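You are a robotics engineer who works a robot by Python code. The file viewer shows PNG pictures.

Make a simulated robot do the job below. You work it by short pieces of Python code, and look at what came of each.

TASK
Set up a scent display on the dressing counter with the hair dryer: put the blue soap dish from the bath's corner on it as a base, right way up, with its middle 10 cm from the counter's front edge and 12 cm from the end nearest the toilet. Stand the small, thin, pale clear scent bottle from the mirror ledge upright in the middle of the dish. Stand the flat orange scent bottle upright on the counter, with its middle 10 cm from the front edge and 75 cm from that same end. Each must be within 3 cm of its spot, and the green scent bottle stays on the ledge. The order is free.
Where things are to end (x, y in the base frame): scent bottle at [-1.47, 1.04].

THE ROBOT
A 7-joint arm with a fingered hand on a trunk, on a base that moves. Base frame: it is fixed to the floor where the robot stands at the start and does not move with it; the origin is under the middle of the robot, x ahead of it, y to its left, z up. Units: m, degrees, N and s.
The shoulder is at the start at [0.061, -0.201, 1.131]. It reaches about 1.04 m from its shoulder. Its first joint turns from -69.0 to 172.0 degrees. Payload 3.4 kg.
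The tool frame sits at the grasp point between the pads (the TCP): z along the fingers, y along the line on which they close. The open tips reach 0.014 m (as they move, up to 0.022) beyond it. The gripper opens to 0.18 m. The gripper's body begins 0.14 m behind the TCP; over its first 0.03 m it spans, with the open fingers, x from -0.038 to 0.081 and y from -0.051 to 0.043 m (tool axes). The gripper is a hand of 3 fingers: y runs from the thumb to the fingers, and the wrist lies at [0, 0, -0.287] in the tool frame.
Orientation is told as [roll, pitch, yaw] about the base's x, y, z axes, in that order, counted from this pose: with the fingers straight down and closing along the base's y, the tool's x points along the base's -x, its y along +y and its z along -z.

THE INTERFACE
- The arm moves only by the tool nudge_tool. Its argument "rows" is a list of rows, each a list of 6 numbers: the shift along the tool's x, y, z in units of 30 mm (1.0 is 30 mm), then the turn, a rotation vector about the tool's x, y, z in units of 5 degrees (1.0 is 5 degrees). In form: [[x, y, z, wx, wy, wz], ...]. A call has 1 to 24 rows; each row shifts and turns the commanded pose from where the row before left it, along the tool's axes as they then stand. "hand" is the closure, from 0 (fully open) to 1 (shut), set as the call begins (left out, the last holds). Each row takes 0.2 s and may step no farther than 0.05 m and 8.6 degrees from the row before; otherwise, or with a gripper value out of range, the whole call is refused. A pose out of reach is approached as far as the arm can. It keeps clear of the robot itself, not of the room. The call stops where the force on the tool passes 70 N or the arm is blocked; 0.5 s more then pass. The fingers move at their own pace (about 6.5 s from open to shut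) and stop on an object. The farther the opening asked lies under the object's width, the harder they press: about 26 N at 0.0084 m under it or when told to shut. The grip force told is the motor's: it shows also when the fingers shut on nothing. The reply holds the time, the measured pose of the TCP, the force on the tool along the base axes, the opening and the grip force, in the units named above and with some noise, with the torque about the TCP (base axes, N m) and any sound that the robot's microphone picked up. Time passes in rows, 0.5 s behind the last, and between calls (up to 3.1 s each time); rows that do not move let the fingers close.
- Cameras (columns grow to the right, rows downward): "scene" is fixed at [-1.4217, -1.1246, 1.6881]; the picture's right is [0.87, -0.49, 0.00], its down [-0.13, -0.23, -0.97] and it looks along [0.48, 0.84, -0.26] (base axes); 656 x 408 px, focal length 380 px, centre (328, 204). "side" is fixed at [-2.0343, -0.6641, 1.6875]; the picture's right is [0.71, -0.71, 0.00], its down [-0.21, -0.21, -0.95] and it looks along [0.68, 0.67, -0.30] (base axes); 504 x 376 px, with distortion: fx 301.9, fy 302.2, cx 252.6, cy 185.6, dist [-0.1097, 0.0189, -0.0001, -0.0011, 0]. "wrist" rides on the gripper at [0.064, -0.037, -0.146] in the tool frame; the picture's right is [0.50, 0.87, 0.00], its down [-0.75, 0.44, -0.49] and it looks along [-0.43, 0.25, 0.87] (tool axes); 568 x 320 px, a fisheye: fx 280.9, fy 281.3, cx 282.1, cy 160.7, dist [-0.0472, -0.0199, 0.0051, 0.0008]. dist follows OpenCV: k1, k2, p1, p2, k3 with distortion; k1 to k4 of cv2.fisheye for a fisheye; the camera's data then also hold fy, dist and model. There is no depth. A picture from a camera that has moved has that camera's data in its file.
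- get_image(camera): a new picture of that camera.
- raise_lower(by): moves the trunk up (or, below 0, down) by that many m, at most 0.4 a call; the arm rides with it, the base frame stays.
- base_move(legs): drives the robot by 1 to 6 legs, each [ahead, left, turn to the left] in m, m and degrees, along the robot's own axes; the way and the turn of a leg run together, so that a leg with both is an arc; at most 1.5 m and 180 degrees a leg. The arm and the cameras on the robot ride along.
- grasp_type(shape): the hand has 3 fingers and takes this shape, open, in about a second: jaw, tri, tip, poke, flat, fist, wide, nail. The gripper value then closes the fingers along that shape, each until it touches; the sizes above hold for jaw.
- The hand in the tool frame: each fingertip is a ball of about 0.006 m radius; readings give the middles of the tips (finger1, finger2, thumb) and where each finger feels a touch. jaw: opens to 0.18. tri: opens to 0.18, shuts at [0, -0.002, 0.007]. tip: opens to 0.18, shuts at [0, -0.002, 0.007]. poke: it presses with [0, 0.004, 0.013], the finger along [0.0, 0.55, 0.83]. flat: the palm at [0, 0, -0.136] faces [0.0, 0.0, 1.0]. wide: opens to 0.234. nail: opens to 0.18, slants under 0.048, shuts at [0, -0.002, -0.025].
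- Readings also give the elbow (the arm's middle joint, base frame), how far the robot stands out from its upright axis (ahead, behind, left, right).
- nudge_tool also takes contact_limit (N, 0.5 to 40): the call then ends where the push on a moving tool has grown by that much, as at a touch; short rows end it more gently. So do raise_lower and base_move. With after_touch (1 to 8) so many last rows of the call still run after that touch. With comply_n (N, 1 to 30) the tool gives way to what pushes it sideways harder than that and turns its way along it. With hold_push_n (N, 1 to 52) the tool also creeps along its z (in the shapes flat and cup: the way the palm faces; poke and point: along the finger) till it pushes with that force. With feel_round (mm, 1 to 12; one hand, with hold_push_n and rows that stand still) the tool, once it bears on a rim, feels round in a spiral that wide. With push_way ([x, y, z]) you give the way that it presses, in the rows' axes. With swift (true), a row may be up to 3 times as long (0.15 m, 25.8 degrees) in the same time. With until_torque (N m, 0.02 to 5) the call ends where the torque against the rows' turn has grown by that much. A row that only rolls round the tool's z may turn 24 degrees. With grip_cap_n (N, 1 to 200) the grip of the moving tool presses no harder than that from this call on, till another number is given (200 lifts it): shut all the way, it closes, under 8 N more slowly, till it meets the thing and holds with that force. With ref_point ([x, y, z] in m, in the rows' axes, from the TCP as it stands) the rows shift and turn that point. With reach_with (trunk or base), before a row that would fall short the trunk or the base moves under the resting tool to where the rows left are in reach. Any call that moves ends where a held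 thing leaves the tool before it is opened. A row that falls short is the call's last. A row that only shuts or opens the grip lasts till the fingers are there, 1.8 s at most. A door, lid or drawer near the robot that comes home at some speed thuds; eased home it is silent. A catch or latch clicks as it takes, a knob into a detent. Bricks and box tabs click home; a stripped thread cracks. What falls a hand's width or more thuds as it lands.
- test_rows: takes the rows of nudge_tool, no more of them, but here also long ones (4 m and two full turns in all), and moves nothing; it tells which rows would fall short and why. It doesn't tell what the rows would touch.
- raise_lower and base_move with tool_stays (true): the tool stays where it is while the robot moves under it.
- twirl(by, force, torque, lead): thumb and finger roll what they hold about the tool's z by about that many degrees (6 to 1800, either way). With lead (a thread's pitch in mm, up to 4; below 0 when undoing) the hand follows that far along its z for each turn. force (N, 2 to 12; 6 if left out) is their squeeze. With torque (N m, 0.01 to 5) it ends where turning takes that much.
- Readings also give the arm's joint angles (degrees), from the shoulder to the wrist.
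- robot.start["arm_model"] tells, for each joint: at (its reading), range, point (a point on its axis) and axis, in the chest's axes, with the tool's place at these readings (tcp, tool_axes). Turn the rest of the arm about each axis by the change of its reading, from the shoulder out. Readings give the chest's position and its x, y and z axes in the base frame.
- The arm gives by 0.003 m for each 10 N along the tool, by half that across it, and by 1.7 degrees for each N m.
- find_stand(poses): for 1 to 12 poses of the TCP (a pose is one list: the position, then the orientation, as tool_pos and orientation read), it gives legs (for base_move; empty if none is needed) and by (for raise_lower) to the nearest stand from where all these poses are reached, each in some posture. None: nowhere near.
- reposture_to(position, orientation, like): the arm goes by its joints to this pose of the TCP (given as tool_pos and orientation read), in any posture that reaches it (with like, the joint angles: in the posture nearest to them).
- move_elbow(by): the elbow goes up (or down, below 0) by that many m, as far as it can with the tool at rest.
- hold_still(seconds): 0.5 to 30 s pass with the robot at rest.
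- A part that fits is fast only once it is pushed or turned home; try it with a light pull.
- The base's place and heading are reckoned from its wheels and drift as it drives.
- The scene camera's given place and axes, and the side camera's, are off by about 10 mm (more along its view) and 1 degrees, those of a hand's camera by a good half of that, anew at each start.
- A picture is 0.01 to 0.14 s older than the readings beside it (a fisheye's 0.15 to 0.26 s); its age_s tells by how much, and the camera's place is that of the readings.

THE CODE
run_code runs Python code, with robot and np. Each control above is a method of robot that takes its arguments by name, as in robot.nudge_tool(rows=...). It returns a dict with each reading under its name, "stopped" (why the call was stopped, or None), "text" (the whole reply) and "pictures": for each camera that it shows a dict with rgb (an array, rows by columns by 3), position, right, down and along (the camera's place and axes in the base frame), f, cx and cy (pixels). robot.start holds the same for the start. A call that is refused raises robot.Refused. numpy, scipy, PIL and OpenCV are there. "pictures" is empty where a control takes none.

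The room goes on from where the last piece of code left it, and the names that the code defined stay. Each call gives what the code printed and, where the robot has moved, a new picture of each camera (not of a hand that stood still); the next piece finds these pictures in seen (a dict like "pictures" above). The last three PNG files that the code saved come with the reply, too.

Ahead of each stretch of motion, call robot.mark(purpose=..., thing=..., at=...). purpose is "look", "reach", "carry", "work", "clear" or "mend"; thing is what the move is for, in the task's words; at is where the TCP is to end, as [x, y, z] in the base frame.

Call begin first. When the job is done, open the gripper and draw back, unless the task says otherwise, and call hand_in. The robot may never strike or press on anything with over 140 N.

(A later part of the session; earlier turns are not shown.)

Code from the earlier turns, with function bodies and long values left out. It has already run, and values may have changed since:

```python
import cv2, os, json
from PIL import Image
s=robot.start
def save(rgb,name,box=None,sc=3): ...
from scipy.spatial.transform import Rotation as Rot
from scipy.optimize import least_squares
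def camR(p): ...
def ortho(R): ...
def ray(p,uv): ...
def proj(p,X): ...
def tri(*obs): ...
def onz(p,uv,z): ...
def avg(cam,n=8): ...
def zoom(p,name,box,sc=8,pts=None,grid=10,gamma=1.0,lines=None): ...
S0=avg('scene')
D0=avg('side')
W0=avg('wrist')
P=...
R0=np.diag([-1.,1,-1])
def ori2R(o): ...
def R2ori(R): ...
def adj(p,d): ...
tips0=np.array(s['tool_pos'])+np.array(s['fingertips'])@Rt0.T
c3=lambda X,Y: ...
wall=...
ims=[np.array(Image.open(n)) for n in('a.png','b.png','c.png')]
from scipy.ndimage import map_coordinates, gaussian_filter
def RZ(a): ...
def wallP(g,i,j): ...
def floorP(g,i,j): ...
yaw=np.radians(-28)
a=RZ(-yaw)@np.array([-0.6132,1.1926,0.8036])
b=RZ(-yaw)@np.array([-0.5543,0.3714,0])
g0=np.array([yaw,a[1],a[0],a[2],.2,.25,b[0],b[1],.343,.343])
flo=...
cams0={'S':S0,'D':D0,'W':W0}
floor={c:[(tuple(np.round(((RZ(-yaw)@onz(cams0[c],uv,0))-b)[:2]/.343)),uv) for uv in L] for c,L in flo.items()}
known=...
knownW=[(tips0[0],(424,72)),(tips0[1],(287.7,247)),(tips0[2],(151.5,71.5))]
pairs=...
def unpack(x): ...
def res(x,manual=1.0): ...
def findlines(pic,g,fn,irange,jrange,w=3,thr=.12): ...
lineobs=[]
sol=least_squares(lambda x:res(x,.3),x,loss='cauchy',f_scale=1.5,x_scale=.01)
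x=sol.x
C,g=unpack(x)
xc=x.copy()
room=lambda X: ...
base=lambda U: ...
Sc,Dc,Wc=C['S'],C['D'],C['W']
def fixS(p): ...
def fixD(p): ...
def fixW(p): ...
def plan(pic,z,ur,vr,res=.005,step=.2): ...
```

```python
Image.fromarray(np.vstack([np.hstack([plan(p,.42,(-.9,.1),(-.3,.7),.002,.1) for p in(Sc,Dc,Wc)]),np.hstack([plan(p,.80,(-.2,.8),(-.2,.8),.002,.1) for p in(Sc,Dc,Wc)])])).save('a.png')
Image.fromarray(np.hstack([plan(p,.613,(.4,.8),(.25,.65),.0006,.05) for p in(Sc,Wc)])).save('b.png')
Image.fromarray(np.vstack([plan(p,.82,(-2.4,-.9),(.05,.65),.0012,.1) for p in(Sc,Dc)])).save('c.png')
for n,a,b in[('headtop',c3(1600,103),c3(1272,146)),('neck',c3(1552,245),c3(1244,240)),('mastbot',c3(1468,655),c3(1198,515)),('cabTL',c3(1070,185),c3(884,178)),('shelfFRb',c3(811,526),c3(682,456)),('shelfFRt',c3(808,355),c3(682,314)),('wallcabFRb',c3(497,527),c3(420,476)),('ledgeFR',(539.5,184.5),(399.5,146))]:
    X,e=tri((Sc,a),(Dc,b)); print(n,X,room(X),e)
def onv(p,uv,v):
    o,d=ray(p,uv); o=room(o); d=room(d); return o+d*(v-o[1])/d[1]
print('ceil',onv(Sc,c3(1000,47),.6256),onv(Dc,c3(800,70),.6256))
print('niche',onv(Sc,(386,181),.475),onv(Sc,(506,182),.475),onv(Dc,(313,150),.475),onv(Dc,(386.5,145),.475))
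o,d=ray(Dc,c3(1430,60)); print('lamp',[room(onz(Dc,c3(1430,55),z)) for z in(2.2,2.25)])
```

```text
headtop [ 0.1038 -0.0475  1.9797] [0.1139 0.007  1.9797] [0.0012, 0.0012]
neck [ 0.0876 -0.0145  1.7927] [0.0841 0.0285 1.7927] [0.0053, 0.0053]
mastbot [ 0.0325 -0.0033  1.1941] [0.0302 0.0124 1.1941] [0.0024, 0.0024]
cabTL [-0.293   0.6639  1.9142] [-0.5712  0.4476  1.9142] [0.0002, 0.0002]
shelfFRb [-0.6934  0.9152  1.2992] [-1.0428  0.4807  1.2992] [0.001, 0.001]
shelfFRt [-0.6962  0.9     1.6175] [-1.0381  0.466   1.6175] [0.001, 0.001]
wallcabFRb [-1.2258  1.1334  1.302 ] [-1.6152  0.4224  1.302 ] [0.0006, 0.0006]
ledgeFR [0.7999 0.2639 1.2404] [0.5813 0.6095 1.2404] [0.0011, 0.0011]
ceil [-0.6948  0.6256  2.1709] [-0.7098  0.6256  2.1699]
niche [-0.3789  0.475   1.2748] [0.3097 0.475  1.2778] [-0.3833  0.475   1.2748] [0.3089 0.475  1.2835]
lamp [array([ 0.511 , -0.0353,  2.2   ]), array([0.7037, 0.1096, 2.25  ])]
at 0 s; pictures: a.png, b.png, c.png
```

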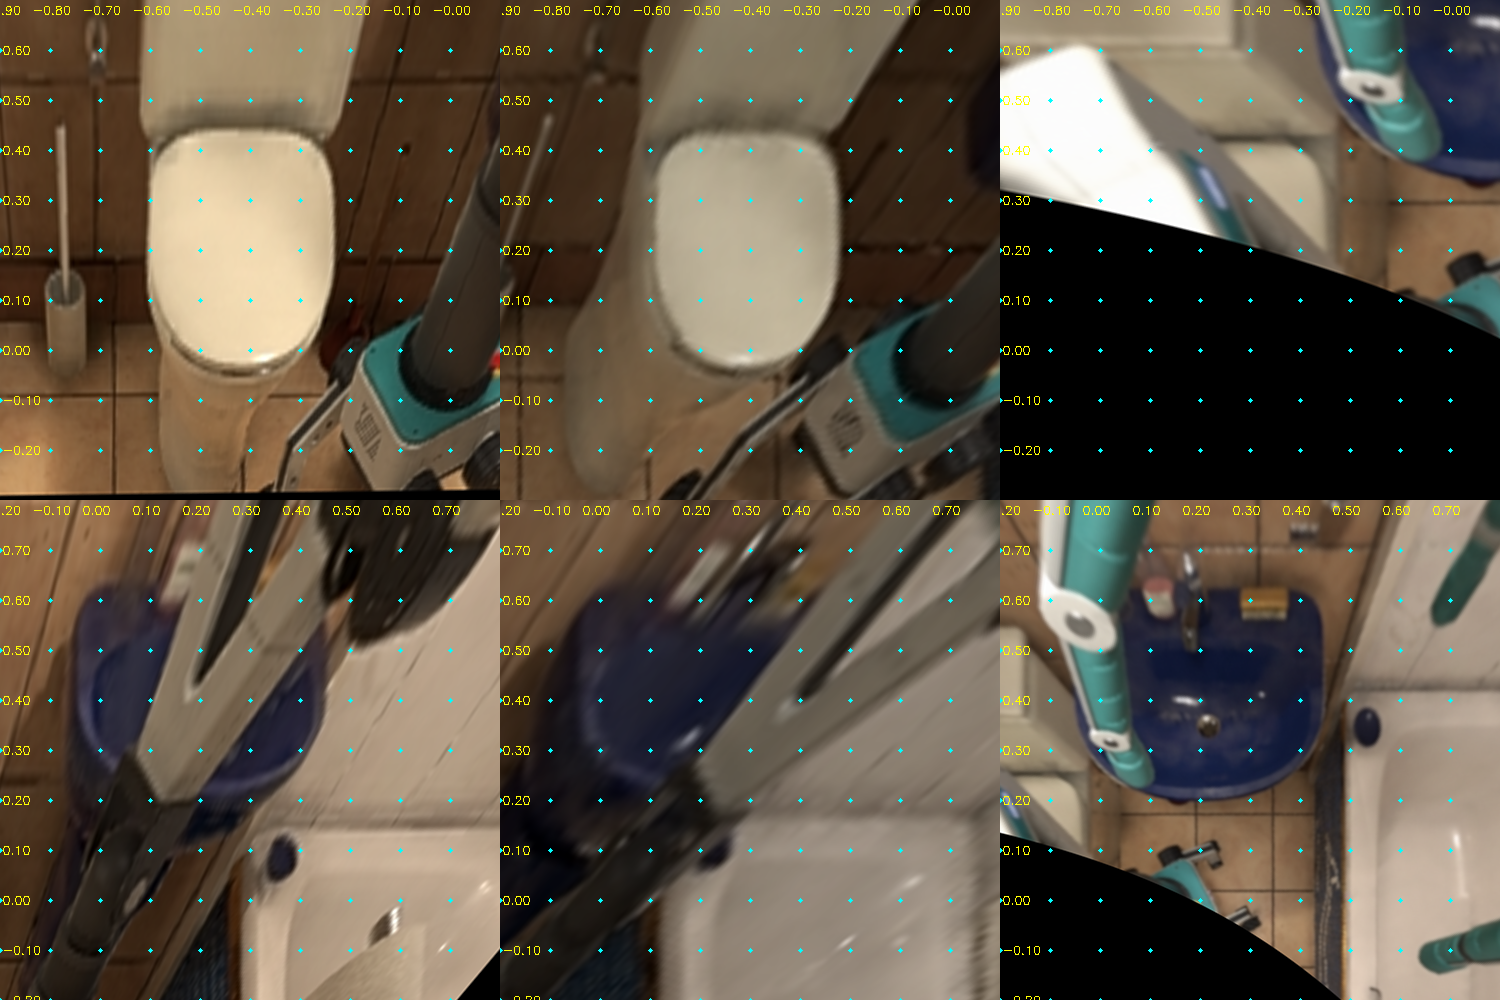

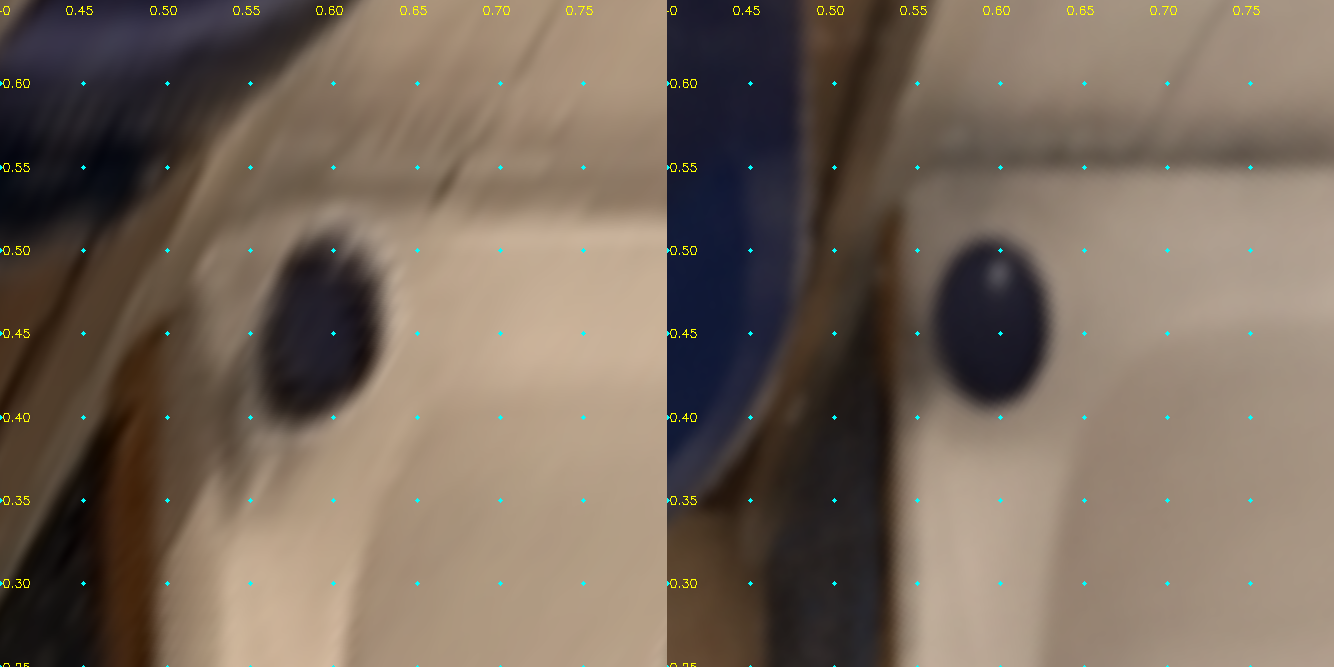

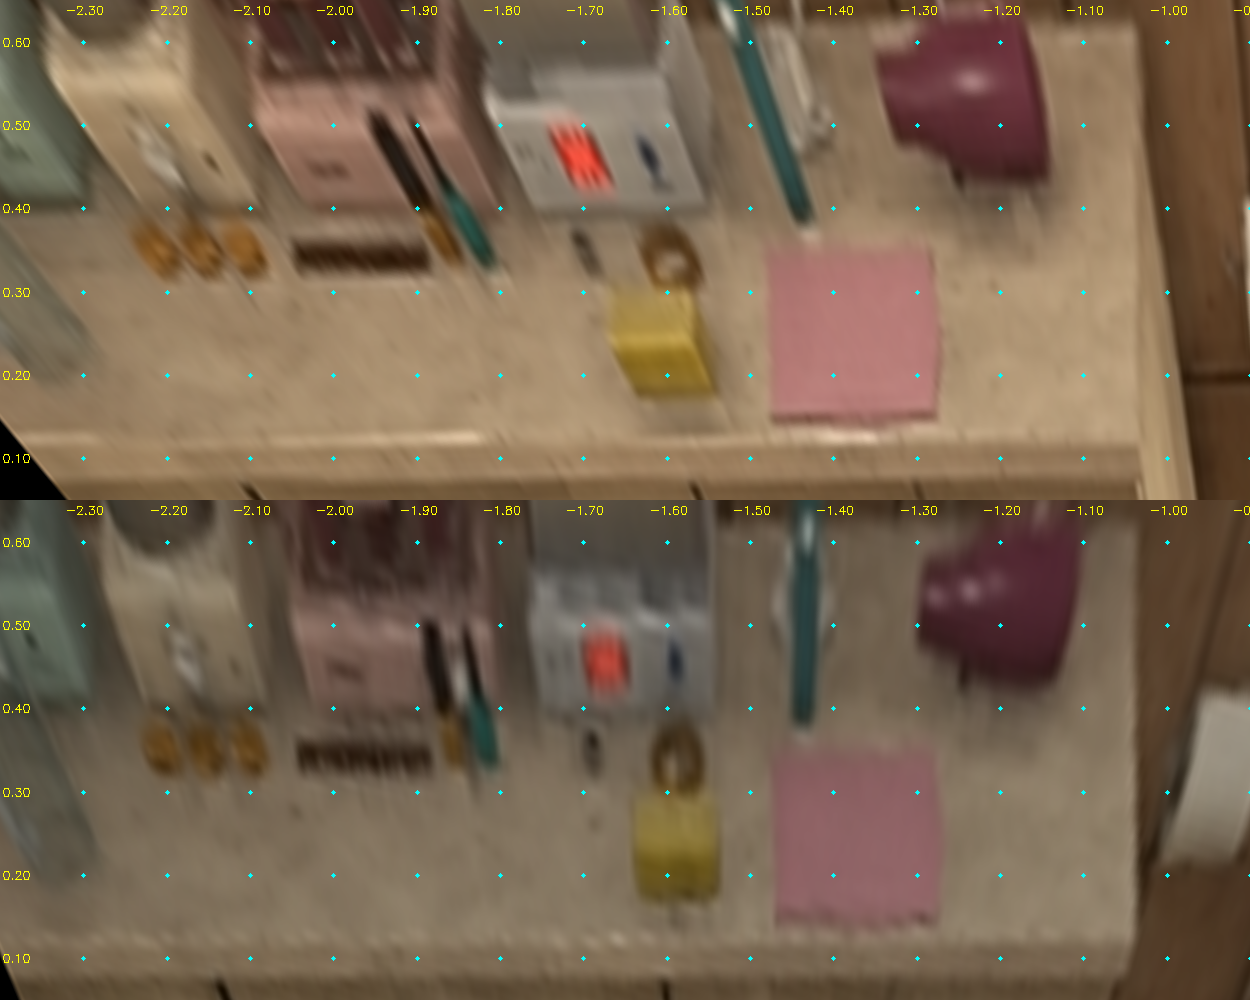

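```python
AM=s['arm_model']; q0=np.array(AM['at']); PT=np.array(AM['point']); AX=np.array(AM['axis']); AX/=np.linalg.norm(AX,axis=1)[:,None]; RG=np.array(AM['range'])
TA=np.array(AM['tool_axes'])
Rc0=ortho(np.array(s['chest axes']).T); pc0=np.array(s['chest position'])
print(Rc0@TA.T, pc0+Rc0@AM['tcp'])
TA=ortho(TA.T)
def rod(a,t):
    K=np.array([[0,-a[2],a[1]],[a[2],0,-a[0]],[-a[1],a[0],0]]); return np.eye(3)+np.sin(t)*K+(1-np.cos(t))*K@K
def fk(q,ch):
    t,R=ch; t=t.copy(); R=R.copy(); pts=[];axs=[]
    for i in range(7):
        pts.append(R@PT[i]+t); axs.append(R@AX[i])
        Ri=rod(AX[i],np.radians(q[i]-q0[i])); t=t+R@(PT[i]-Ri@PT[i]); R=R@Ri
    return R@AM['tcp']+t,R@TA,np.array(pts),np.array(axs)
YAW=g[0]; RB=RZ(YAW)   # room -> base
def chest(u,v,h,dz=0):
    R=RZ(np.radians(h)); return np.array([u,v,dz])+R@(pc0-[0.0009,0.0043,0]*np.array(0)),R@Rc0
def ik(q,p,R,ch,it=40,k=0.0):
    q=np.array(q,float)
    for n in range(it):
        t,Rt,pts,axs=fk(q,ch); e=np.r_[p-t,.3*Rot.from_matrix(R@Rt.T).as_rotvec()]
        if np.linalg.norm(e)<1e-5 and n>0: break
        J=np.vstack([np.cross(axs,t-pts).T,.3*axs.T]); w=np.ones(7)
        for _ in range(3):
            Jw=J*w; Jp=Jw.T@np.linalg.inv(Jw@Jw.T+1e-4*np.eye(6)); dq=Jp@e
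            if n==0 and k: dq+=w*((np.eye(7)-Jp@Jw)@(-k*((q-RG.mean(1))/(np.ptp(RG,axis=1)/2))**3))
            qn=q+np.degrees(dq); bad=(qn<RG[:,0])|(qn>RG[:,1]+.2)
            if not (bad&(w>0)).any(): break
            w[bad]=0
        q=np.clip(qn,RG[:,0],RG[:,1])
    return q,np.linalg.norm(e)
def interp(pa,Ra,pb,Rb,n):
    w=Rot.from_matrix(Ra.T@Rb).as_rotvec()
    return [(pa+(pb-pa)*f,Ra@Rot.from_rotvec(w*f).as_matrix()) for f in np.arange(1,n+1)/n]
def sim(q,way,ch,k=0.0,pr=True):
    p,R,_,_=fk(q,ch)
    for pb,Rb in way:
        pb=np.array(pb,float); em=0
        for pp,RR in interp(p,R,pb,Rb,20): q,e=ik(q,pp,RR,ch,k=k); em=max(em,e)
        p,R=pb,Rb; pts=fk(q,ch)[2]
        if pr: print(pb,'q',q.round(0),'err %.3f'%em,'elbow',pts[3].round(2),'wrist',pts[5].round(2))
    return q
def Rdown(yaw): return RZ(np.radians(yaw))@R0
for st in[(.15,-.08,75),(.15,-.1,90),(.15,-.03,60),(0.1,-.18,90)]:
    ch=chest(*st); print(st,fk(q0,ch)[0])
    for k in(0,.2): sim(q0,[([.595,.40,.85],Rdown(90)),([.595,.457,.61],Rdown(90))],ch,k)
print(robot.find_stand(poses=[list(base([.595,.457,.61]))+list(R2ori(RB@Rdown(90)))])['text'])
print(robot.test_rows(rows=[[-5,0,15,0,0,0]])['text'])
```

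```text
[[-1.      0.      0.0013]
 [ 0.      1.     -0.0027]
 [-0.0013 -0.0026 -1.    ]] [ 0.3286 -0.1379  1.3022]
(0.15, -0.08, 75) [0.3682 0.2017 1.3022]
[0.595 0.4   0.85 ] q [-43. 134.  29.  90. -61.  63.  98.] err 0.000 elbow [0.68 0.08 1.28] wrist [0.59 0.4  1.14]
[0.595 0.457 0.61 ] q [-65. 146.  17.  80. -46.  32.  87.] err 0.045 elbow [0.64 0.18 1.2 ] wrist [0.6  0.41 0.93]
[0.595 0.4   0.85 ] q [-41. 137.  24.  91. -56.  60.  96.] err 0.000 elbow [0.67 0.09 1.3 ] wrist [0.59 0.4  1.14]
[0.595 0.457 0.61 ] q [-65. 145.  19.  80. -48.  33.  89.] err 0.044 elbow [0.65 0.18 1.19] wrist [0.6  0.41 0.93]
(0.15, -0.1, 90) [0.2879 0.2286 1.3022]
[0.595 0.4   0.85 ] q [-27. 113.  18.  95. -72.  71. 102.] err 0.000 elbow [0.7  0.08 1.24] wrist [0.59 0.4  1.14]
[0.595 0.457 0.61 ] q [-66. 135.  11.  75. -43.  34.  85.] err 0.000 elbow [0.62 0.23 1.18] wrist [0.59 0.46 0.9 ]
[0.595 0.4   0.85 ] q [-22. 120.   7.  96. -64.  63.  99.] err 0.000 elbow [0.68 0.09 1.28] wrist [0.59 0.4  1.14]
[0.595 0.457 0.61 ] q [-65. 136.   9.  76. -40.  33.  84.] err 0.000 elbow [0.62 0.24 1.18] wrist [0.59 0.46 0.9 ]
(0.15, -0.03, 60) [0.4337 0.1857 1.3022]
[0.595 0.4   0.85 ] q [-50. 147.  40.  89. -59.  63.  96.] err 0.000 elbow [0.67 0.08 1.29] wrist [0.59 0.4  1.14]
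[0.595 0.457 0.61 ] q [-65. 147.  30.  88. -63.  34.  94.] err 0.098 elbow [0.69 0.11 1.2 ] wrist [0.62 0.35 0.95]
[0.595 0.4   0.85 ] q [-50. 147.  40.  89. -60.  63.  96.] err 0.000 elbow [0.67 0.08 1.29] wrist [0.59 0.4  1.14]
[0.595 0.457 0.61 ] q [-65. 147.  30.  88. -63.  34.  94.] err 0.098 elbow [0.69 0.11 1.2 ] wrist [0.62 0.35 0.95]
(0.1, -0.18, 90) [0.2379 0.1486 1.3022]
[0.595 0.4   0.85 ] q [-41. 121.  24.  74. -61.  70.  88.] err 0.000 elbow [0.62 0.06 1.25] wrist [0.59 0.4  1.14]
[0.595 0.457 0.61 ] q [-66. 147.  -9.  69.   1.  32.  55.] err 0.031 elbow [0.51 0.2  1.19] wrist [0.59 0.43 0.92]
[0.595 0.4   0.85 ] q [-38. 126.  14.  75. -53.  65.  85.] err 0.000 elbow [0.61 0.07 1.27] wrist [0.59 0.4  1.14]
[0.595 0.457 0.61 ] q [-66. 143.  -2.  68. -11.  33.  62.] err 0.035 elbow [0.54 0.18 1.19] wrist [0.59 0.42 0.92]
legs: [[0.075, 0.0, 0.0]]
by: -0.2
every row is in reach
fingertips at the last pose, as now bent (base frame): [[0.397, -0.093, 0.845], [0.563, -0.093, 0.845], [0.48, -0.237, 0.845]]
at 0 s; pictures: scene, wrist, side
```

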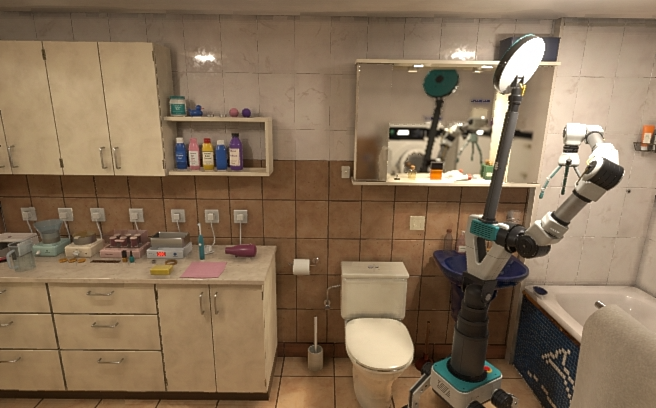

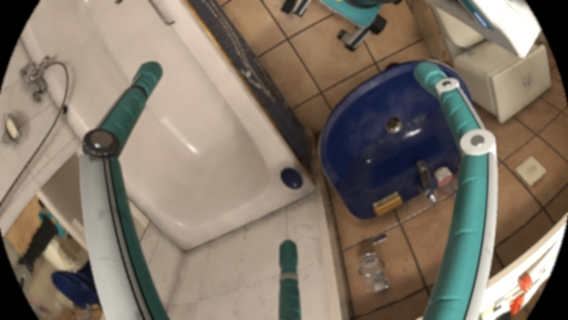

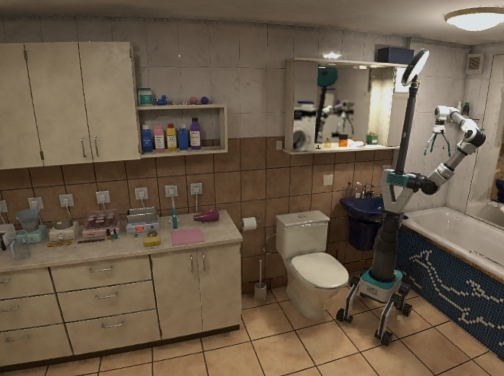

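```python
def Rtilt(yaw,tilt,az=90):
    # fingers lean towards azimuth az (room) by tilt
    a=np.radians(az); ax=np.array([np.sin(a),-np.cos(a),0]); return rod(ax,np.radians(tilt))@Rdown(yaw)
print(Rtilt(90,30))
for st in[(.18,-.05,90),(.15,-.08,100),(.15,-.1,110),(.12,-.05,100)]:
    ch=chest(*st); print(st,fk(q0,ch)[0])
    q=sim(q0,[([.58,.33,.95],Rdown(90)),([.595,.44,.75],Rdown(90)),([.595,.457,.61],Rdown(90))],ch,.2)
    q=sim(q,[([.595,.44,.75],Rdown(90)),([.5,.2,.95],Rdown(90))],ch,.2)
print('counter'); 
for st in[(-1.4,-.36,100),(-1.2,-.36,100),(-.95,-.3,110)]:
    ch=chest(*st); print(st); q2=sim(q,[([-1.157,.226,.83],Rdown(180))],ch,.2);q2=sim(q,[([-1.157,.226,.83],Rdown(0))],ch,.2)
print('ledge')
for st in[(-.5,-.3,100),(-.5,-.3,120),(-.8,-.2,100)]:
    ch=chest(*st); print(st)
    for t in(30,45,60,90): q3=sim(q,[([-.215,.3,1.35],Rtilt(90,t)),([-.215,.56,1.32],Rtilt(90,t))],ch,.2)
```

```text
[[-0.    -1.     0.   ]
 [-0.866  0.     0.5  ]
 [-0.5    0.    -0.866]]
(0.18, -0.05, 90) [0.3179 0.2786 1.3022]
[0.58 0.33 0.95] q [ 19. 115. -12. 117. -68.  79. 110.] err 0.000 elbow [0.73 0.01 1.29] wrist [0.58 0.33 1.24]
[0.595 0.44  0.75 ] q [-36. 123.   8.  98. -67.  49. 105.] err 0.000 elbow [0.7  0.18 1.26] wrist [0.59 0.44 1.04]
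[0.595 0.457 0.61 ] q [-62. 131.  11.  86. -57.  32.  99.] err 0.000 elbow [0.67 0.27 1.19] wrist [0.59 0.46 0.9 ]
[0.595 0.44  0.75 ] q [-35. 128.   2.  99. -61.  44. 102.] err 0.000 elbow [0.69 0.19 1.28] wrist [0.59 0.44 1.04]
[0.5  0.2  0.95] q [ 38. 132. -28. 142. -60.  68. 115.] err 0.000 elbow [ 0.68 -0.09  1.36] wrist [0.5  0.2  1.24]
(0.15, -0.08, 100) [0.2287 0.2676 1.3022]
[0.58 0.33 0.95] q [ 44. 120. -41. 113. -68.  81. 102.] err 0.000 elbow [ 0.69 -0.01  1.28] wrist [0.58 0.33 1.24]
[0.595 0.44  0.75 ] q [  8.  90. -14.  94. -91.  77. 104.] err 0.000 elbow [0.71 0.11 1.12] wrist [0.59 0.44 1.04]
[0.595 0.457 0.61 ] q [  24.   75.  -35.   81. -102.   70.  100.] err 0.000 elbow [0.69 0.14 1.02] wrist [0.59 0.46 0.9 ]
[0.595 0.44  0.75 ] q [ 32.  90. -38.  94. -91.  76. 104.] err 0.000 elbow [0.71 0.11 1.12] wrist [0.59 0.44 1.04]
[0.5  0.2  0.95] q [ 53. 139. -49. 139. -62.  71. 107.] err 0.000 elbow [ 0.63 -0.11  1.34] wrist [0.5  0.2  1.24]
(0.15, -0.1, 110) [0.1671 0.2559 1.3022]
[0.58 0.33 0.95] q [ 60. 128. -58. 112. -69.  82.  99.] err 0.000 elbow [ 0.67 -0.01  1.28] wrist [0.58 0.33 1.24]
[0.595 0.44  0.75 ] q [ 33. 106. -57.  94. -76.  60.  99.] err 0.000 elbow [0.68 0.14 1.21] wrist [0.59 0.44 1.04]
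[0.595 0.457 0.61 ] q [ 20.  90. -50.  81. -83.  52.  99.] err 0.000 elbow [0.67 0.18 1.11] wrist [0.59 0.46 0.9 ]
[0.595 0.44  0.75 ] q [ 18. 110. -48.  94. -69.  53.  97.] err 0.000 elbow [0.67 0.15 1.24] wrist [0.59 0.44 1.04]
[0.5  0.2  0.95] q [ 67. 146. -62. 137. -66.  78. 106.] err 0.000 elbow [ 0.63 -0.13  1.3 ] wrist [0.5  0.2  1.24]
(0.12, -0.05, 100) [0.1987 0.2976 1.3022]
[0.58 0.33 0.95] q [ 53. 123. -50. 114. -69.  81.  97.] err 0.000 elbow [ 0.66 -0.02  1.28] wrist [0.58 0.33 1.24]
[0.595 0.44  0.75 ] q [ 24.  99. -40.  95. -83.  66.  99.] err 0.000 elbow [0.68 0.12 1.18] wrist [0.59 0.44 1.04]
[0.595 0.457 0.61 ] q [ 21.  82. -40.  83. -95.  63.  98.] err 0.000 elbow [0.67 0.15 1.06] wrist [0.59 0.46 0.9 ]
[0.595 0.44  0.75 ] q [ 22. 100. -38.  95. -82.  65.  99.] err 0.000 elbow [0.68 0.13 1.18] wrist [0.59 0.44 1.04]
[0.5  0.2  0.95] q [ 59. 146. -58. 138. -63.  72.  98.] err 0.000 elbow [ 0.58 -0.13  1.33] wrist [0.5  0.2  1.24]
counter
(-1.4, -0.36, 100)
[-1.157  0.226  0.83 ] q [  64.   62.  -46.   96. -104.  105.   37.] err 0.000 elbow [-0.92 -0.03  1.04] wrist [-1.16  0.23  1.12]
[-1.157  0.226  0.83 ] q [-28. 146. -12. 102. -19.  37. 172.] err 0.047 elbow [-1.03 -0.02  1.37] wrist [-1.1   0.23  1.11]
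(-1.2, -0.36, 100)
[-1.157  0.226  0.83 ] q [-54. 147.  44.  93. -65.  62.  54.] err 0.000 elbow [-0.88  0.07  1.27] wrist [-1.16  0.23  1.12]
[-1.157  0.226  0.83 ] q [-36. 143.   4. 108. -13.  27. 172.] err 0.136 elbow [-0.83  0.01  1.33] wrist [-0.99  0.21  1.08]
(-0.95, -0.3, 110)
[-1.157  0.226  0.83 ] q [-59. 146.  58. 101. -72.  59.  78.] err 0.084 elbow [-0.71  0.19  1.25] wrist [-1.05  0.22  1.13]
[-1.157  0.226  0.83 ] q [-48. 145.  22. 133.  22. -21. 158.] err 0.183 elbow [-0.68  0.17  1.29] wrist [-0.95  0.16  1.04]
ledge
(-0.5, -0.3, 100)
[-0.215  0.3    1.35 ] q [ 10. 143.  15.  75. -45.  84. 102.] err 0.000 elbow [-0.1  -0.14  1.44] wrist [-0.22  0.16  1.6 ]
[-0.215  0.56   1.32 ] q [ -46.  147.   95.   25. -100.   94.   90.] err 0.031 elbow [-0.18  0.1   1.33] wrist [-0.21  0.38  1.54]
[-0.215  0.3    1.35 ] q [ 21. 138.  13.  91. -55.  69. 111.] err 0.000 elbow [-0.06 -0.2   1.42] wrist [-0.22  0.1   1.55]
[-0.215  0.56   1.32 ] q [-26. 146.  32.  44. -50.  65.  94.] err 0.000 elbow [-0.15  0.03  1.39] wrist [-0.22  0.36  1.52]
[-0.215  0.3    1.35 ] q [ 31. 133.   9. 105. -69.  55. 122.] err 0.000 elbow [-0.03 -0.23  1.39] wrist [-0.22  0.05  1.49]
[-0.215  0.56   1.32 ] q [-17. 137.  30.  67. -67.  44. 110.] err 0.000 elbow [-0.09 -0.02  1.39] wrist [-0.22  0.31  1.46]
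[-0.215  0.3    1.35 ] q [  48.  110.    5.  129. -119.   55.  153.] err 0.000 elbow [ 0.05 -0.2   1.26] wrist [-0.22  0.01  1.35]
[-0.215  0.56   1.32 ] q [ -27.  117.   55.   94. -138.   39.  157.] err 0.000 elbow [-0.01 -0.02  1.28] wrist [-0.22  0.27  1.32]
(-0.5, -0.3, 120)
[-0.215  0.3    1.35 ] q [ 36. 140.  -6.  80. -54.  92. 104.] err 0.000 elbow [-0.09 -0.12  1.41] wrist [-0.22  0.16  1.6 ]
[-0.215  0.56   1.32 ] q [-17. 138.   9.  26. -44.  88.  83.] err 0.000 elbow [-0.21  0.11  1.38] wrist [-0.22  0.42  1.57]
[-0.215  0.3    1.35 ] q [ 49. 137.  -8.  94. -64.  81. 112.] err 0.000 elbow [-0.05 -0.15  1.36] wrist [-0.22  0.1   1.55]
[-0.215  0.56   1.32 ] q [  4. 130.   8.  57. -63.  68.  99.] err 0.000 elbow [-0.13  0.04  1.38] wrist [-0.22  0.36  1.52]
[-0.215  0.3    1.35 ] q [ 63. 133. -12. 108. -77.  73. 120.] err 0.000 elbow [-0.01 -0.17  1.3 ] wrist [-0.22  0.05  1.49]
[-0.215  0.56   1.32 ] q [ 19. 122.   5.  76. -83.  55. 112.] err 0.000 elbow [-0.07  0.01  1.34] wrist [-0.22  0.31  1.46]
[-0.215  0.3    1.35 ] q [  98.  125.  -34.  132. -110.   62.  135.] err 0.000 elbow [ 0.03 -0.16  1.16] wrist [-0.22  0.01  1.35]
[-0.215  0.56   1.32 ] q [  95.   97.  -50.  102. -134.   50.  131.] err 0.000 elbow [-0.01  0.03  1.15] wrist [-0.22  0.27  1.32]
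(-0.8, -0.2, 100)
[-0.215  0.3    1.35 ] q [ 27. 133. -11.  54. -48.  95.  66.] err 0.000 elbow [-0.32 -0.11  1.38] wrist [-0.22  0.16  1.6 ]
[-0.215  0.56   1.32 ] q [ -40.  144. -114.   16.  101.   97.   46.] err 0.025 elbow [-0.4   0.14  1.34] wrist [-0.23  0.39  1.55]
[-0.215  0.3    1.35 ] q [ 48. 127. -15.  70. -55.  83.  72.] err 0.000 elbow [-0.28 -0.17  1.32] wrist [-0.22  0.1   1.55]
[-0.215  0.56   1.32 ] q [-15. 130.  10.  30. -33.  73.  60.] err 0.000 elbow [-0.35  0.07  1.35] wrist [-0.22  0.36  1.52]
[-0.215  0.3    1.35 ] q [ 70. 122. -26.  83. -62.  72.  77.] err 0.000 elbow [-0.26 -0.2   1.24] wrist [-0.22  0.05  1.49]
[-0.215  0.56   1.32 ] q [  5. 118.   8.  55. -48.  52.  68.] err 0.000 elbow [-0.29 -0.01  1.31] wrist [-0.22  0.31  1.46]
[-0.215  0.3    1.35 ] q [113. 124. -61. 102. -69.  44.  74.] err 0.000 elbow [-0.25 -0.23  1.09] wrist [-0.22  0.01  1.35]
[-0.215  0.56   1.32 ] q [ 88.  95. -54.  77. -76.  27.  72.] err 0.000 elbow [-0.23 -0.04  1.15] wrist [-0.22  0.27  1.32]
at 0 s; pictures: none, as the robot has not moved
```

```python
from scipy.interpolate import BSpline
last=dict(s)
def upd(r,pr=True):
    global last
    last={**last,**r}
    if pr:
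        p,R=cur(); b=bpose()
        print('stop:',r['stopped'],'| t',r['time_s'],'| tcp(room)',p,'ori',R2ori(R).round(1),'| base',b.round(3))
        print('  F',r['ft_force'],'M',r['moment'],'w',r['gripper_width'],'grip',r['grasp_force'],'q',r['joint angles'],'elbow',room(r['elbow']).round(2),'chest z',r['chest position'][2])
        print('  tips',r['fingertips'],{k:v for k,v in r.items() if k not in s})
    return r
def cur(): return room(last['tool_pos']),RB.T@ori2R(last['orientation'])
def bpose():
    b=last['robot x, y, heading']; return np.r_[room([b[0],b[1],0])[:2],b[2]-np.degrees(YAW)]
def legs_to(*goals):
    a=bpose(); L=[]
    for b in goals:
        b=np.array(b,float); d=RZ(-np.radians(a[2]))[:2,:2]@(b[:2]-a[:2]); th=np.radians(b[2]-a[2])
        if abs(th)>1e-4: d=np.linalg.solve(np.array([[np.sin(th),np.cos(th)-1],[1-np.cos(th),np.sin(th)]])/th,d)
        L.append([float(d[0]),float(d[1]),float(np.degrees(th))]); a=b
    return L
def mark(purpose,thing,at): robot.mark(purpose=purpose,thing=thing,at=[float(v) for v in base(at)])
def path(way,step=.035,astep=6.,start=None,nmin=1):
    # flowing path: corners rounded by a quadratic B-spline, eased at both ends
    p,R=start or cur(); Ps=np.array([p]+[w[0] for w in way],float); Ws=np.array([np.zeros(3)]+[Rot.from_matrix(R.T@w[1]).as_rotvec() for w in way])
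    k=min(2,len(Ps)-1); t=np.r_[[0]*k,np.linspace(0,1,len(Ps)-k+1),[1]*k]
    Q=BSpline(t,np.c_[Ps,Ws],k)(np.linspace(0,1,400)); d=np.diff(Q,axis=0)
    c=np.r_[0,np.cumsum(np.maximum(np.linalg.norm(d[:,:3],axis=1)/step,np.degrees(np.linalg.norm(d[:,3:],axis=1))/astep)+1e-9)]
    n=min(24,max(nmin,int(np.ceil(c[-1]+(1 if c[-1]>2 else 0))))); w=np.ones(n)
    if n>3: w[0]=w[-1]=.5
    f=np.cumsum(w)/w.sum()*c[-1]; Qi=np.stack([np.interp(f,c,Q[:,i]) for i in range(6)],1)
    poses=[(qq[:3],R@Rot.from_rotvec(qq[3:]).as_matrix()) for qq in Qi]; rows=[]
    for pb,Rb in poses:
        rows.append([float(v) for v in np.r_[R.T@(pb-p)/.03,np.degrees(Rot.from_matrix(R.T@Rb).as_rotvec())/5]]); p,R=pb,Rb
    return rows,poses
def go(way,step=.035,astep=6.,nmin=1,test=True,**kw):
    rows,_=path(way,step,astep,nmin=nmin)
    if test:
        t=robot.test_rows(rows=rows)['text']
        if not t.startswith('every row is in reach'): print('NOT MOVED',t); return None
    return upd(robot.nudge_tool(rows=rows,**kw))
def tcp_at(st):
    b=bpose(); p,_=cur(); return np.r_[st[:2],0]+RZ(np.radians(st[2]-b[2]))@(p-np.r_[b[:2],0])
st=(.15,-.08,100); print(legs_to(st),tcp_at(st))
mark('reach','blue soap dish',[.595,.457,.61])
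r=upd(robot.base_move(legs=legs_to(st)))
```

```text
[[-0.010049590277763875, -0.18476268821122568, 71.99791975267863]] [0.2374 0.2707 1.301 ]
stop: None | t 3.5 | tcp(room) [0.2194 0.274  1.3023] ori [  0.1   0.  102.2] | base [  0.15   -0.078 102.202]
  F [0.6, -0.5, 0.0] M [-0.01, 0.01, -0.03] w 0.18 grip 0.0 q [4.0, 147.3, 44.2, 93.5, -26.9, 106.2, 130.0] elbow [0.51 0.11 1.47] chest z 1.1327
  tips [[0.0826, 0.0482, 0.0071], [-0.0832, 0.0474, 0.0067], [-0.0005, -0.0967, 0.0063]] {}
at 4 s; pictures: scene, wrist, side
```

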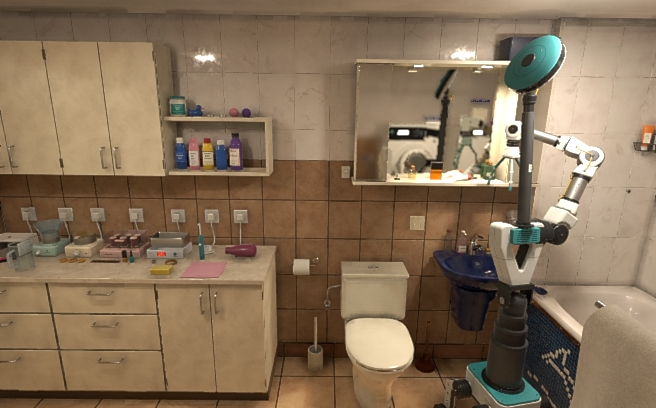

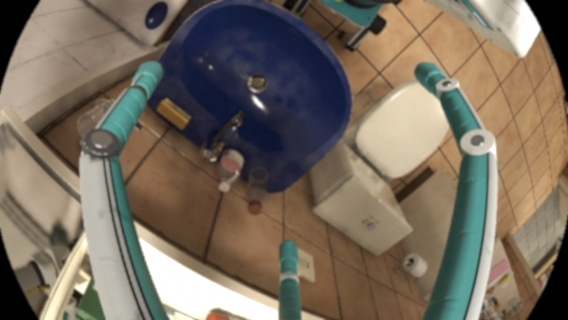

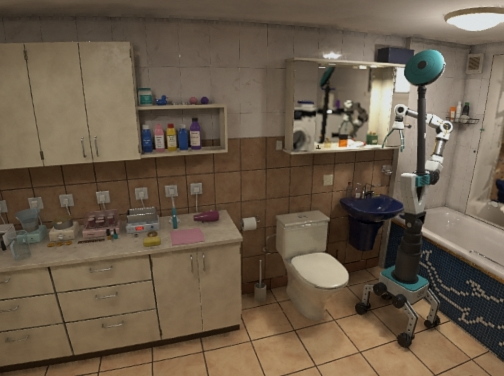

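```python
DR=[np.eye(3),np.zeros(3)]  # odometry base frame -> true base frame
def mkDR(d):
    b=np.r_[last['robot x, y, heading'][:2],0]; R=RZ(d[2]); return [R,b-R@b+base([d[0],d[1],0])]
def appDR(p,D=None):
    R,t=D or DR; q=dict(p); q['position']=R@p['position']+t
    for k in('right','down','along'): q[k]=R@p[k]
    return q
def cur(): return room(DR[0]@last['tool_pos']+DR[1]),RB.T@DR[0]@ori2R(last['orientation'])
def bpose():
    b=last['robot x, y, heading']; return np.r_[room(DR[0]@[b[0],b[1],0]+DR[1])[:2],b[2]-np.degrees(YAW)+np.degrees(np.arctan2(DR[0][1,0],DR[0][0,0]))]
def lineres(pic,obs):
    r=[]
    for XA,XB,UV in obs:
        a=proj(pic,XA); b=proj(pic,XB); t=b-a; t/=np.linalg.norm(t,axis=1)[:,None]; d=UV-a
        r+=list((d[:,0]*t[:,1]-d[:,1]*t[:,0])/.4)
    return np.array(r)
def curd():
    b=np.r_[last['robot x, y, heading'][:2],0]; return np.r_[room(DR[0]@b+DR[1]-b)[:2],np.arctan2(DR[0][1,0],DR[0][0,0])]
def localize(Wraw,name=None):
    d=curd(); dp=d.copy()
    for w in(5,3,2):
        pic=appDR(fixW(Wraw),mkDR(d)); obs=[]; raw=[]
        for fn,ir,jr in((wallP,range(-8,9),range(-2,4)),(floorP,range(-5,5),range(-5,3))):
            A,B,UV=findlines(pic,g,fn,ir,jr,w=w,thr=.08)
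            if len(A)>1: obs.append((np.array([fn(g,*q) for q in A]),np.array([fn(g,*q) for q in B]),UV)); raw.append((fn,A,B,UV))
        so=least_squares(lambda d:np.r_[lineres(appDR(fixW(Wraw),mkDR(d)),obs),(d-dp)/.03],d,loss='cauchy',f_scale=w*.7,x_scale=.01); d=so.x
    print('drift',d[:2],np.degrees(d[2]),'n',[len(o[2]) for o in obs],'med',np.median(abs(so.fun))*.4,'sd',np.sqrt(np.diag(np.linalg.inv(so.jac.T@so.jac))))
    pic=appDR(fixW(Wraw),mkDR(d))
    if name: zoom(pic,name,(0,0,568,320),3,pts=np.vstack([proj(pic,o[0]) for o in obs]),grid=20)
    return d,raw
W1=avg('wrist'); S1=fixS(avg('scene')); D1=fixD(avg('side'))
d1,raw1=localize(W1,'a.png')
W1c=appDR(fixW(W1),mkDR(d1))
X,e=tri((Sc,(539.8,290)),(Wc,(291.3,178)),(W1c,(155.8,15))); print(room(X),e)
zoom(S1,'b.png',(380,150,500,195),13)
```

```text
drift [-0.0039 -0.0028] -0.32373390682761943 n [39, 67] med 0.3391720815336218 sd [0.0006 0.0004 0.0006]
[0.5937 0.4544 0.6129] [0.0007, 0.0008, 0.0009]
at 4 s; pictures: a.png, b.png
```

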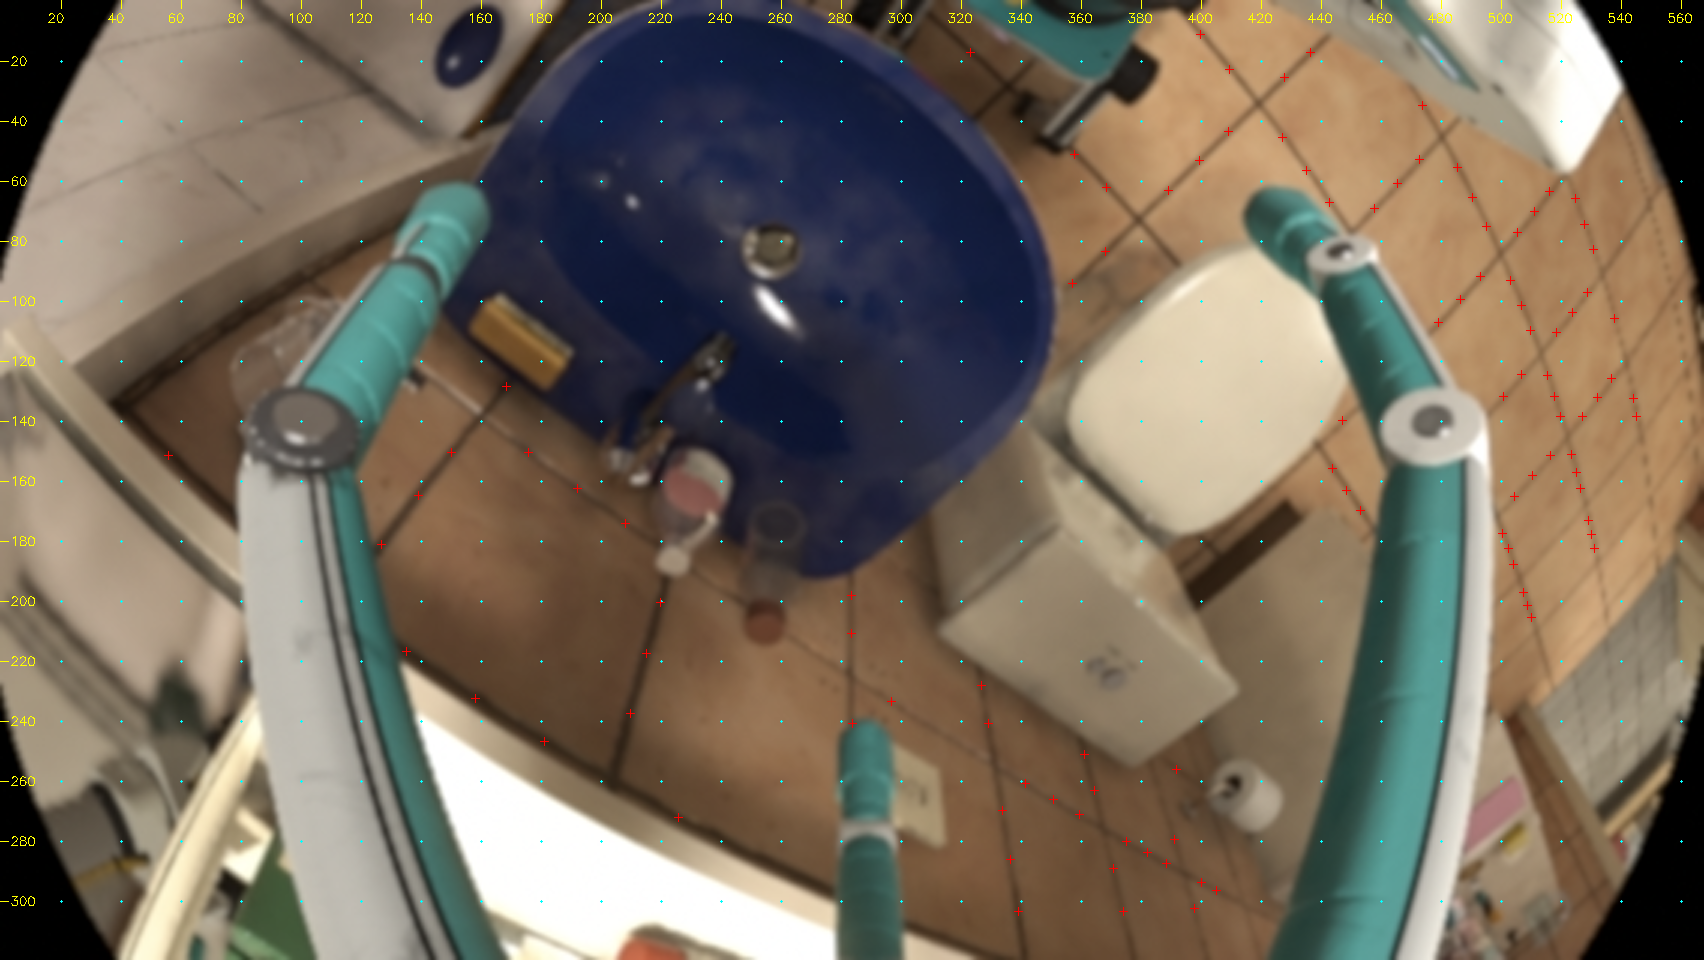

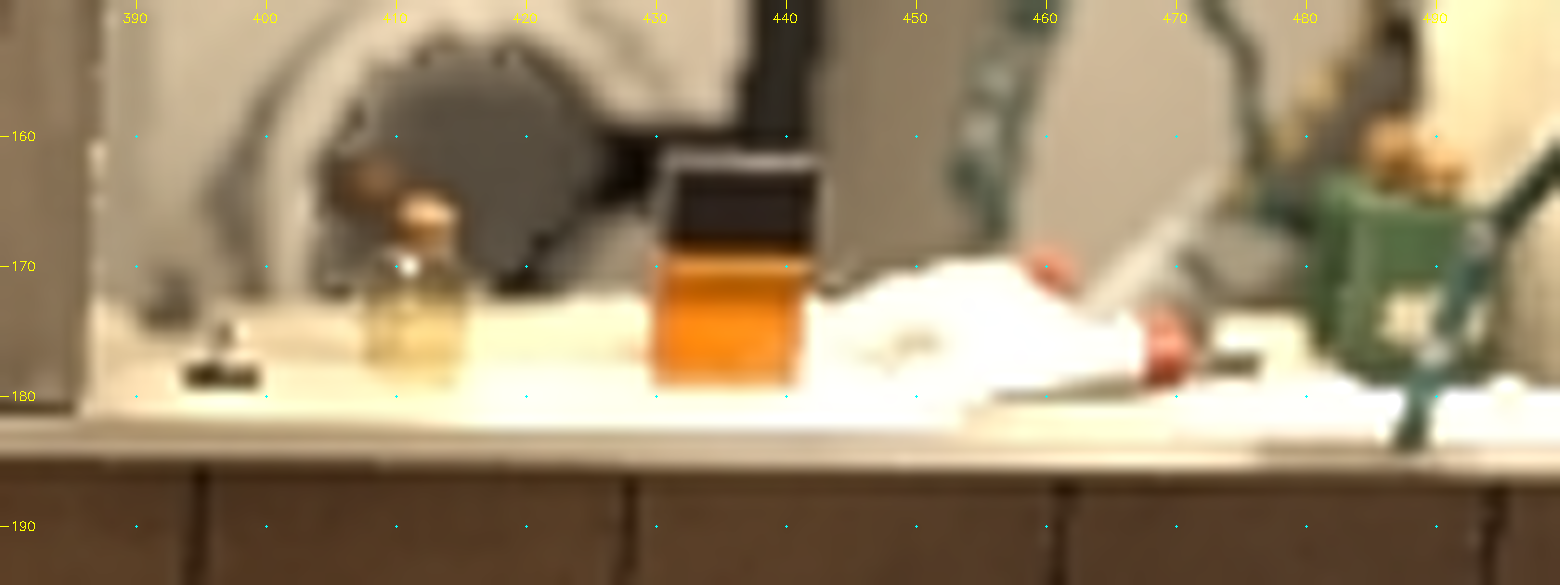

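```python
DR=mkDR(d1)
mark('reach','blue soap dish',[.594,.445,.725])
r=go([([.57,.31,1.12],Rdown(92)),([.594,.43,.85],Rdown(90)),([.594,.445,.725],Rdown(90))],step=.04,hand=.25)
print(r['text'] if r else '')
```

```text
stop: None | t 9.0 | tcp(room) [0.596  0.4453 0.7265] ori [-0.2  0.  90.3] | base [  0.146  -0.08  101.878]
  F [-0.2, -0.6, 0.5] M [-0.01, -0.01, -0.04] w 0.1361 grip 0.0 q [31.3, 92.0, -42.2, 93.4, -89.8, 71.2, 104.0] elbow [0.7  0.13 1.13] chest z 1.133
  tips [[0.0637, 0.0372, 0.0075], [-0.0639, 0.0371, 0.0073], [0.0001, -0.0743, 0.0074]] {"joints allow a turn about the tool's z of": [70.0, -270.0]}
time_s: 9.0
tool_pos: [0.7388, 0.1163, 0.7265]
orientation: [-0.2, 0.0, 62.5]
ft_force: [-0.2, -0.6, 0.5]
moment: [-0.01, -0.01, -0.04]
gripper_width: 0.1361
grasp_force: 0.0
shape: jaw
fingertips: [[0.0637, 0.0372, 0.0075], [-0.0639, 0.0371, 0.0073], [0.0001, -0.0743, 0.0074]]
joint angles: [31.3, 92.0, -42.2, 93.4, -89.8, 71.2, 104.0]
elbow: [0.6832, -0.2158, 1.1334]
joints allow a turn about the tool's z of: [70.0, -270.0]
trunk travel left (down, up): [-0.24, 0.303]
robot x, y, heading: [0.0959, -0.1393, 74.1]
stands out: [0.512, 0.285, 0.251, 0.674]
chest position: [0.1158, -0.1012, 1.133]
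chest axes: [[0.2692, 0.9531, -0.1383], [-0.9621, 0.2726, 0.0065], [0.0439, 0.1313, 0.9904]]
at 9 s; pictures: scene, wrist, side
```

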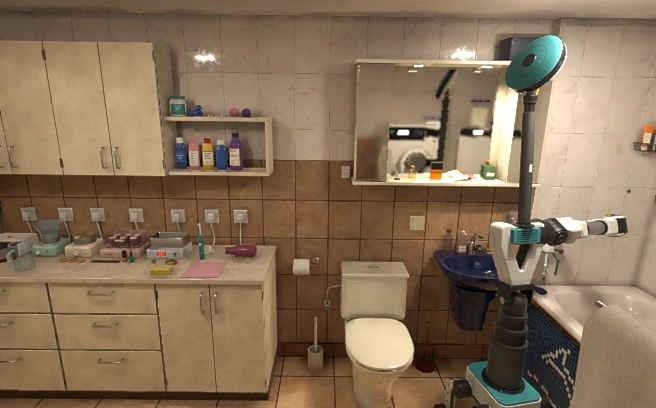

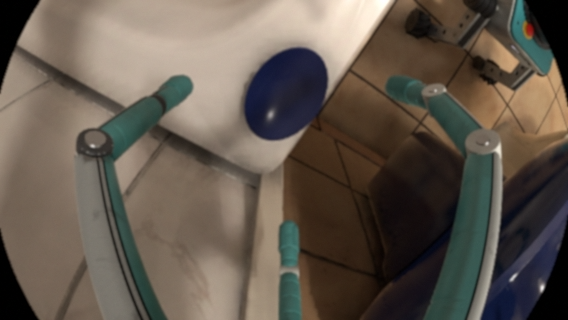

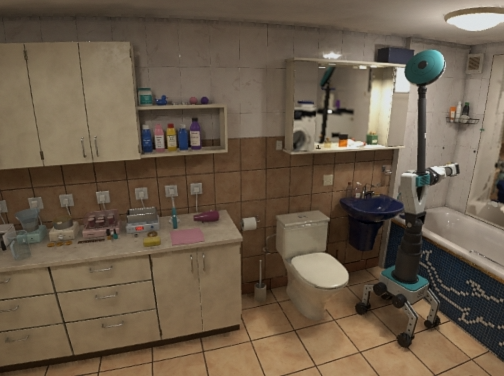

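```python
def look(n=8):
    Wr=avg('wrist',n); return appDR(fixW(Wr)),Wr
W2,W2r=look()
zoom(W2,'a.png',(215,25,365,185),7,gamma=.55)
def contour(pic,box,thr=None,ch=0):
    x0,y0,x1,y1=box; im=pic['rgb'][y0:y1,x0:x1,ch].astype('f'); sc=8
    im=cv2.resize(im,None,fx=sc,fy=sc,interpolation=cv2.INTER_CUBIC)
    m=(im<thr).astype(np.uint8); n,lab=cv2.connectedComponents(m); l=lab[lab.shape[0]//2,lab.shape[1]//2]
    c=max(cv2.findContours((lab==l).astype(np.uint8),cv2.RETR_EXTERNAL,cv2.CHAIN_APPROX_NONE)[0],key=len)[:,0]
    return ((c+.5)/sc-.5+[x0,y0])[::max(1,len(c)//50)]
cs=[(Wc,contour(Wc,(276,162,306,194),68)),(W1c,contour(W1c,(140,0,172,32),75)),(W2,contour(W2,(240,40,331,146),75))]
for z in(.6,.61,.62,.63):
    for p,c in cs:
        U=np.array([room(onz(p,uv,z)) for uv in c]); e=cv2.fitEllipse((U[:,:2]*1000).astype('f')); print(z,np.round(e[0],1),np.round(e[1],1),round(e[2],1))
Image.fromarray(np.hstack([plan(p,.595,(.45,.75),(.3,.62),.0005,.05) for p in(Wc,W1c,W2)])).save('b.png')
S2=fixS(avg('scene')); zoom(S2,'c.png',(515,235,580,305),14)
```

```text
0.6 [597.1 463.3] [69.7 96.6] 1.1
0.6 [598.3 457.7] [ 70.  100.4] 179.8
0.6 [585.4 458.2] [ 94.5 111.8] 44.4
0.61 [593.9 457.4] [68.9 95.5] 1.1
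0.61 [594.5 454.9] [69.2 99.2] 179.8
0.61 [587.2 455.5] [ 91.1 107.8] 44.4
0.62 [590.6 451.5] [68.1 94.3] 1.1
0.62 [590.7 452.1] [68.4 98.1] 179.8
0.62 [589.1 452.8] [ 87.7 103.8] 44.4
0.63 [587.4 445.6] [67.3 93.2] 1.1
0.63 [586.9 449.3] [67.6 96.9] 179.8
0.63 [590.9 450.1] [84.3 99.7] 44.4
at 9 s; pictures: a.png, b.png, c.png
```

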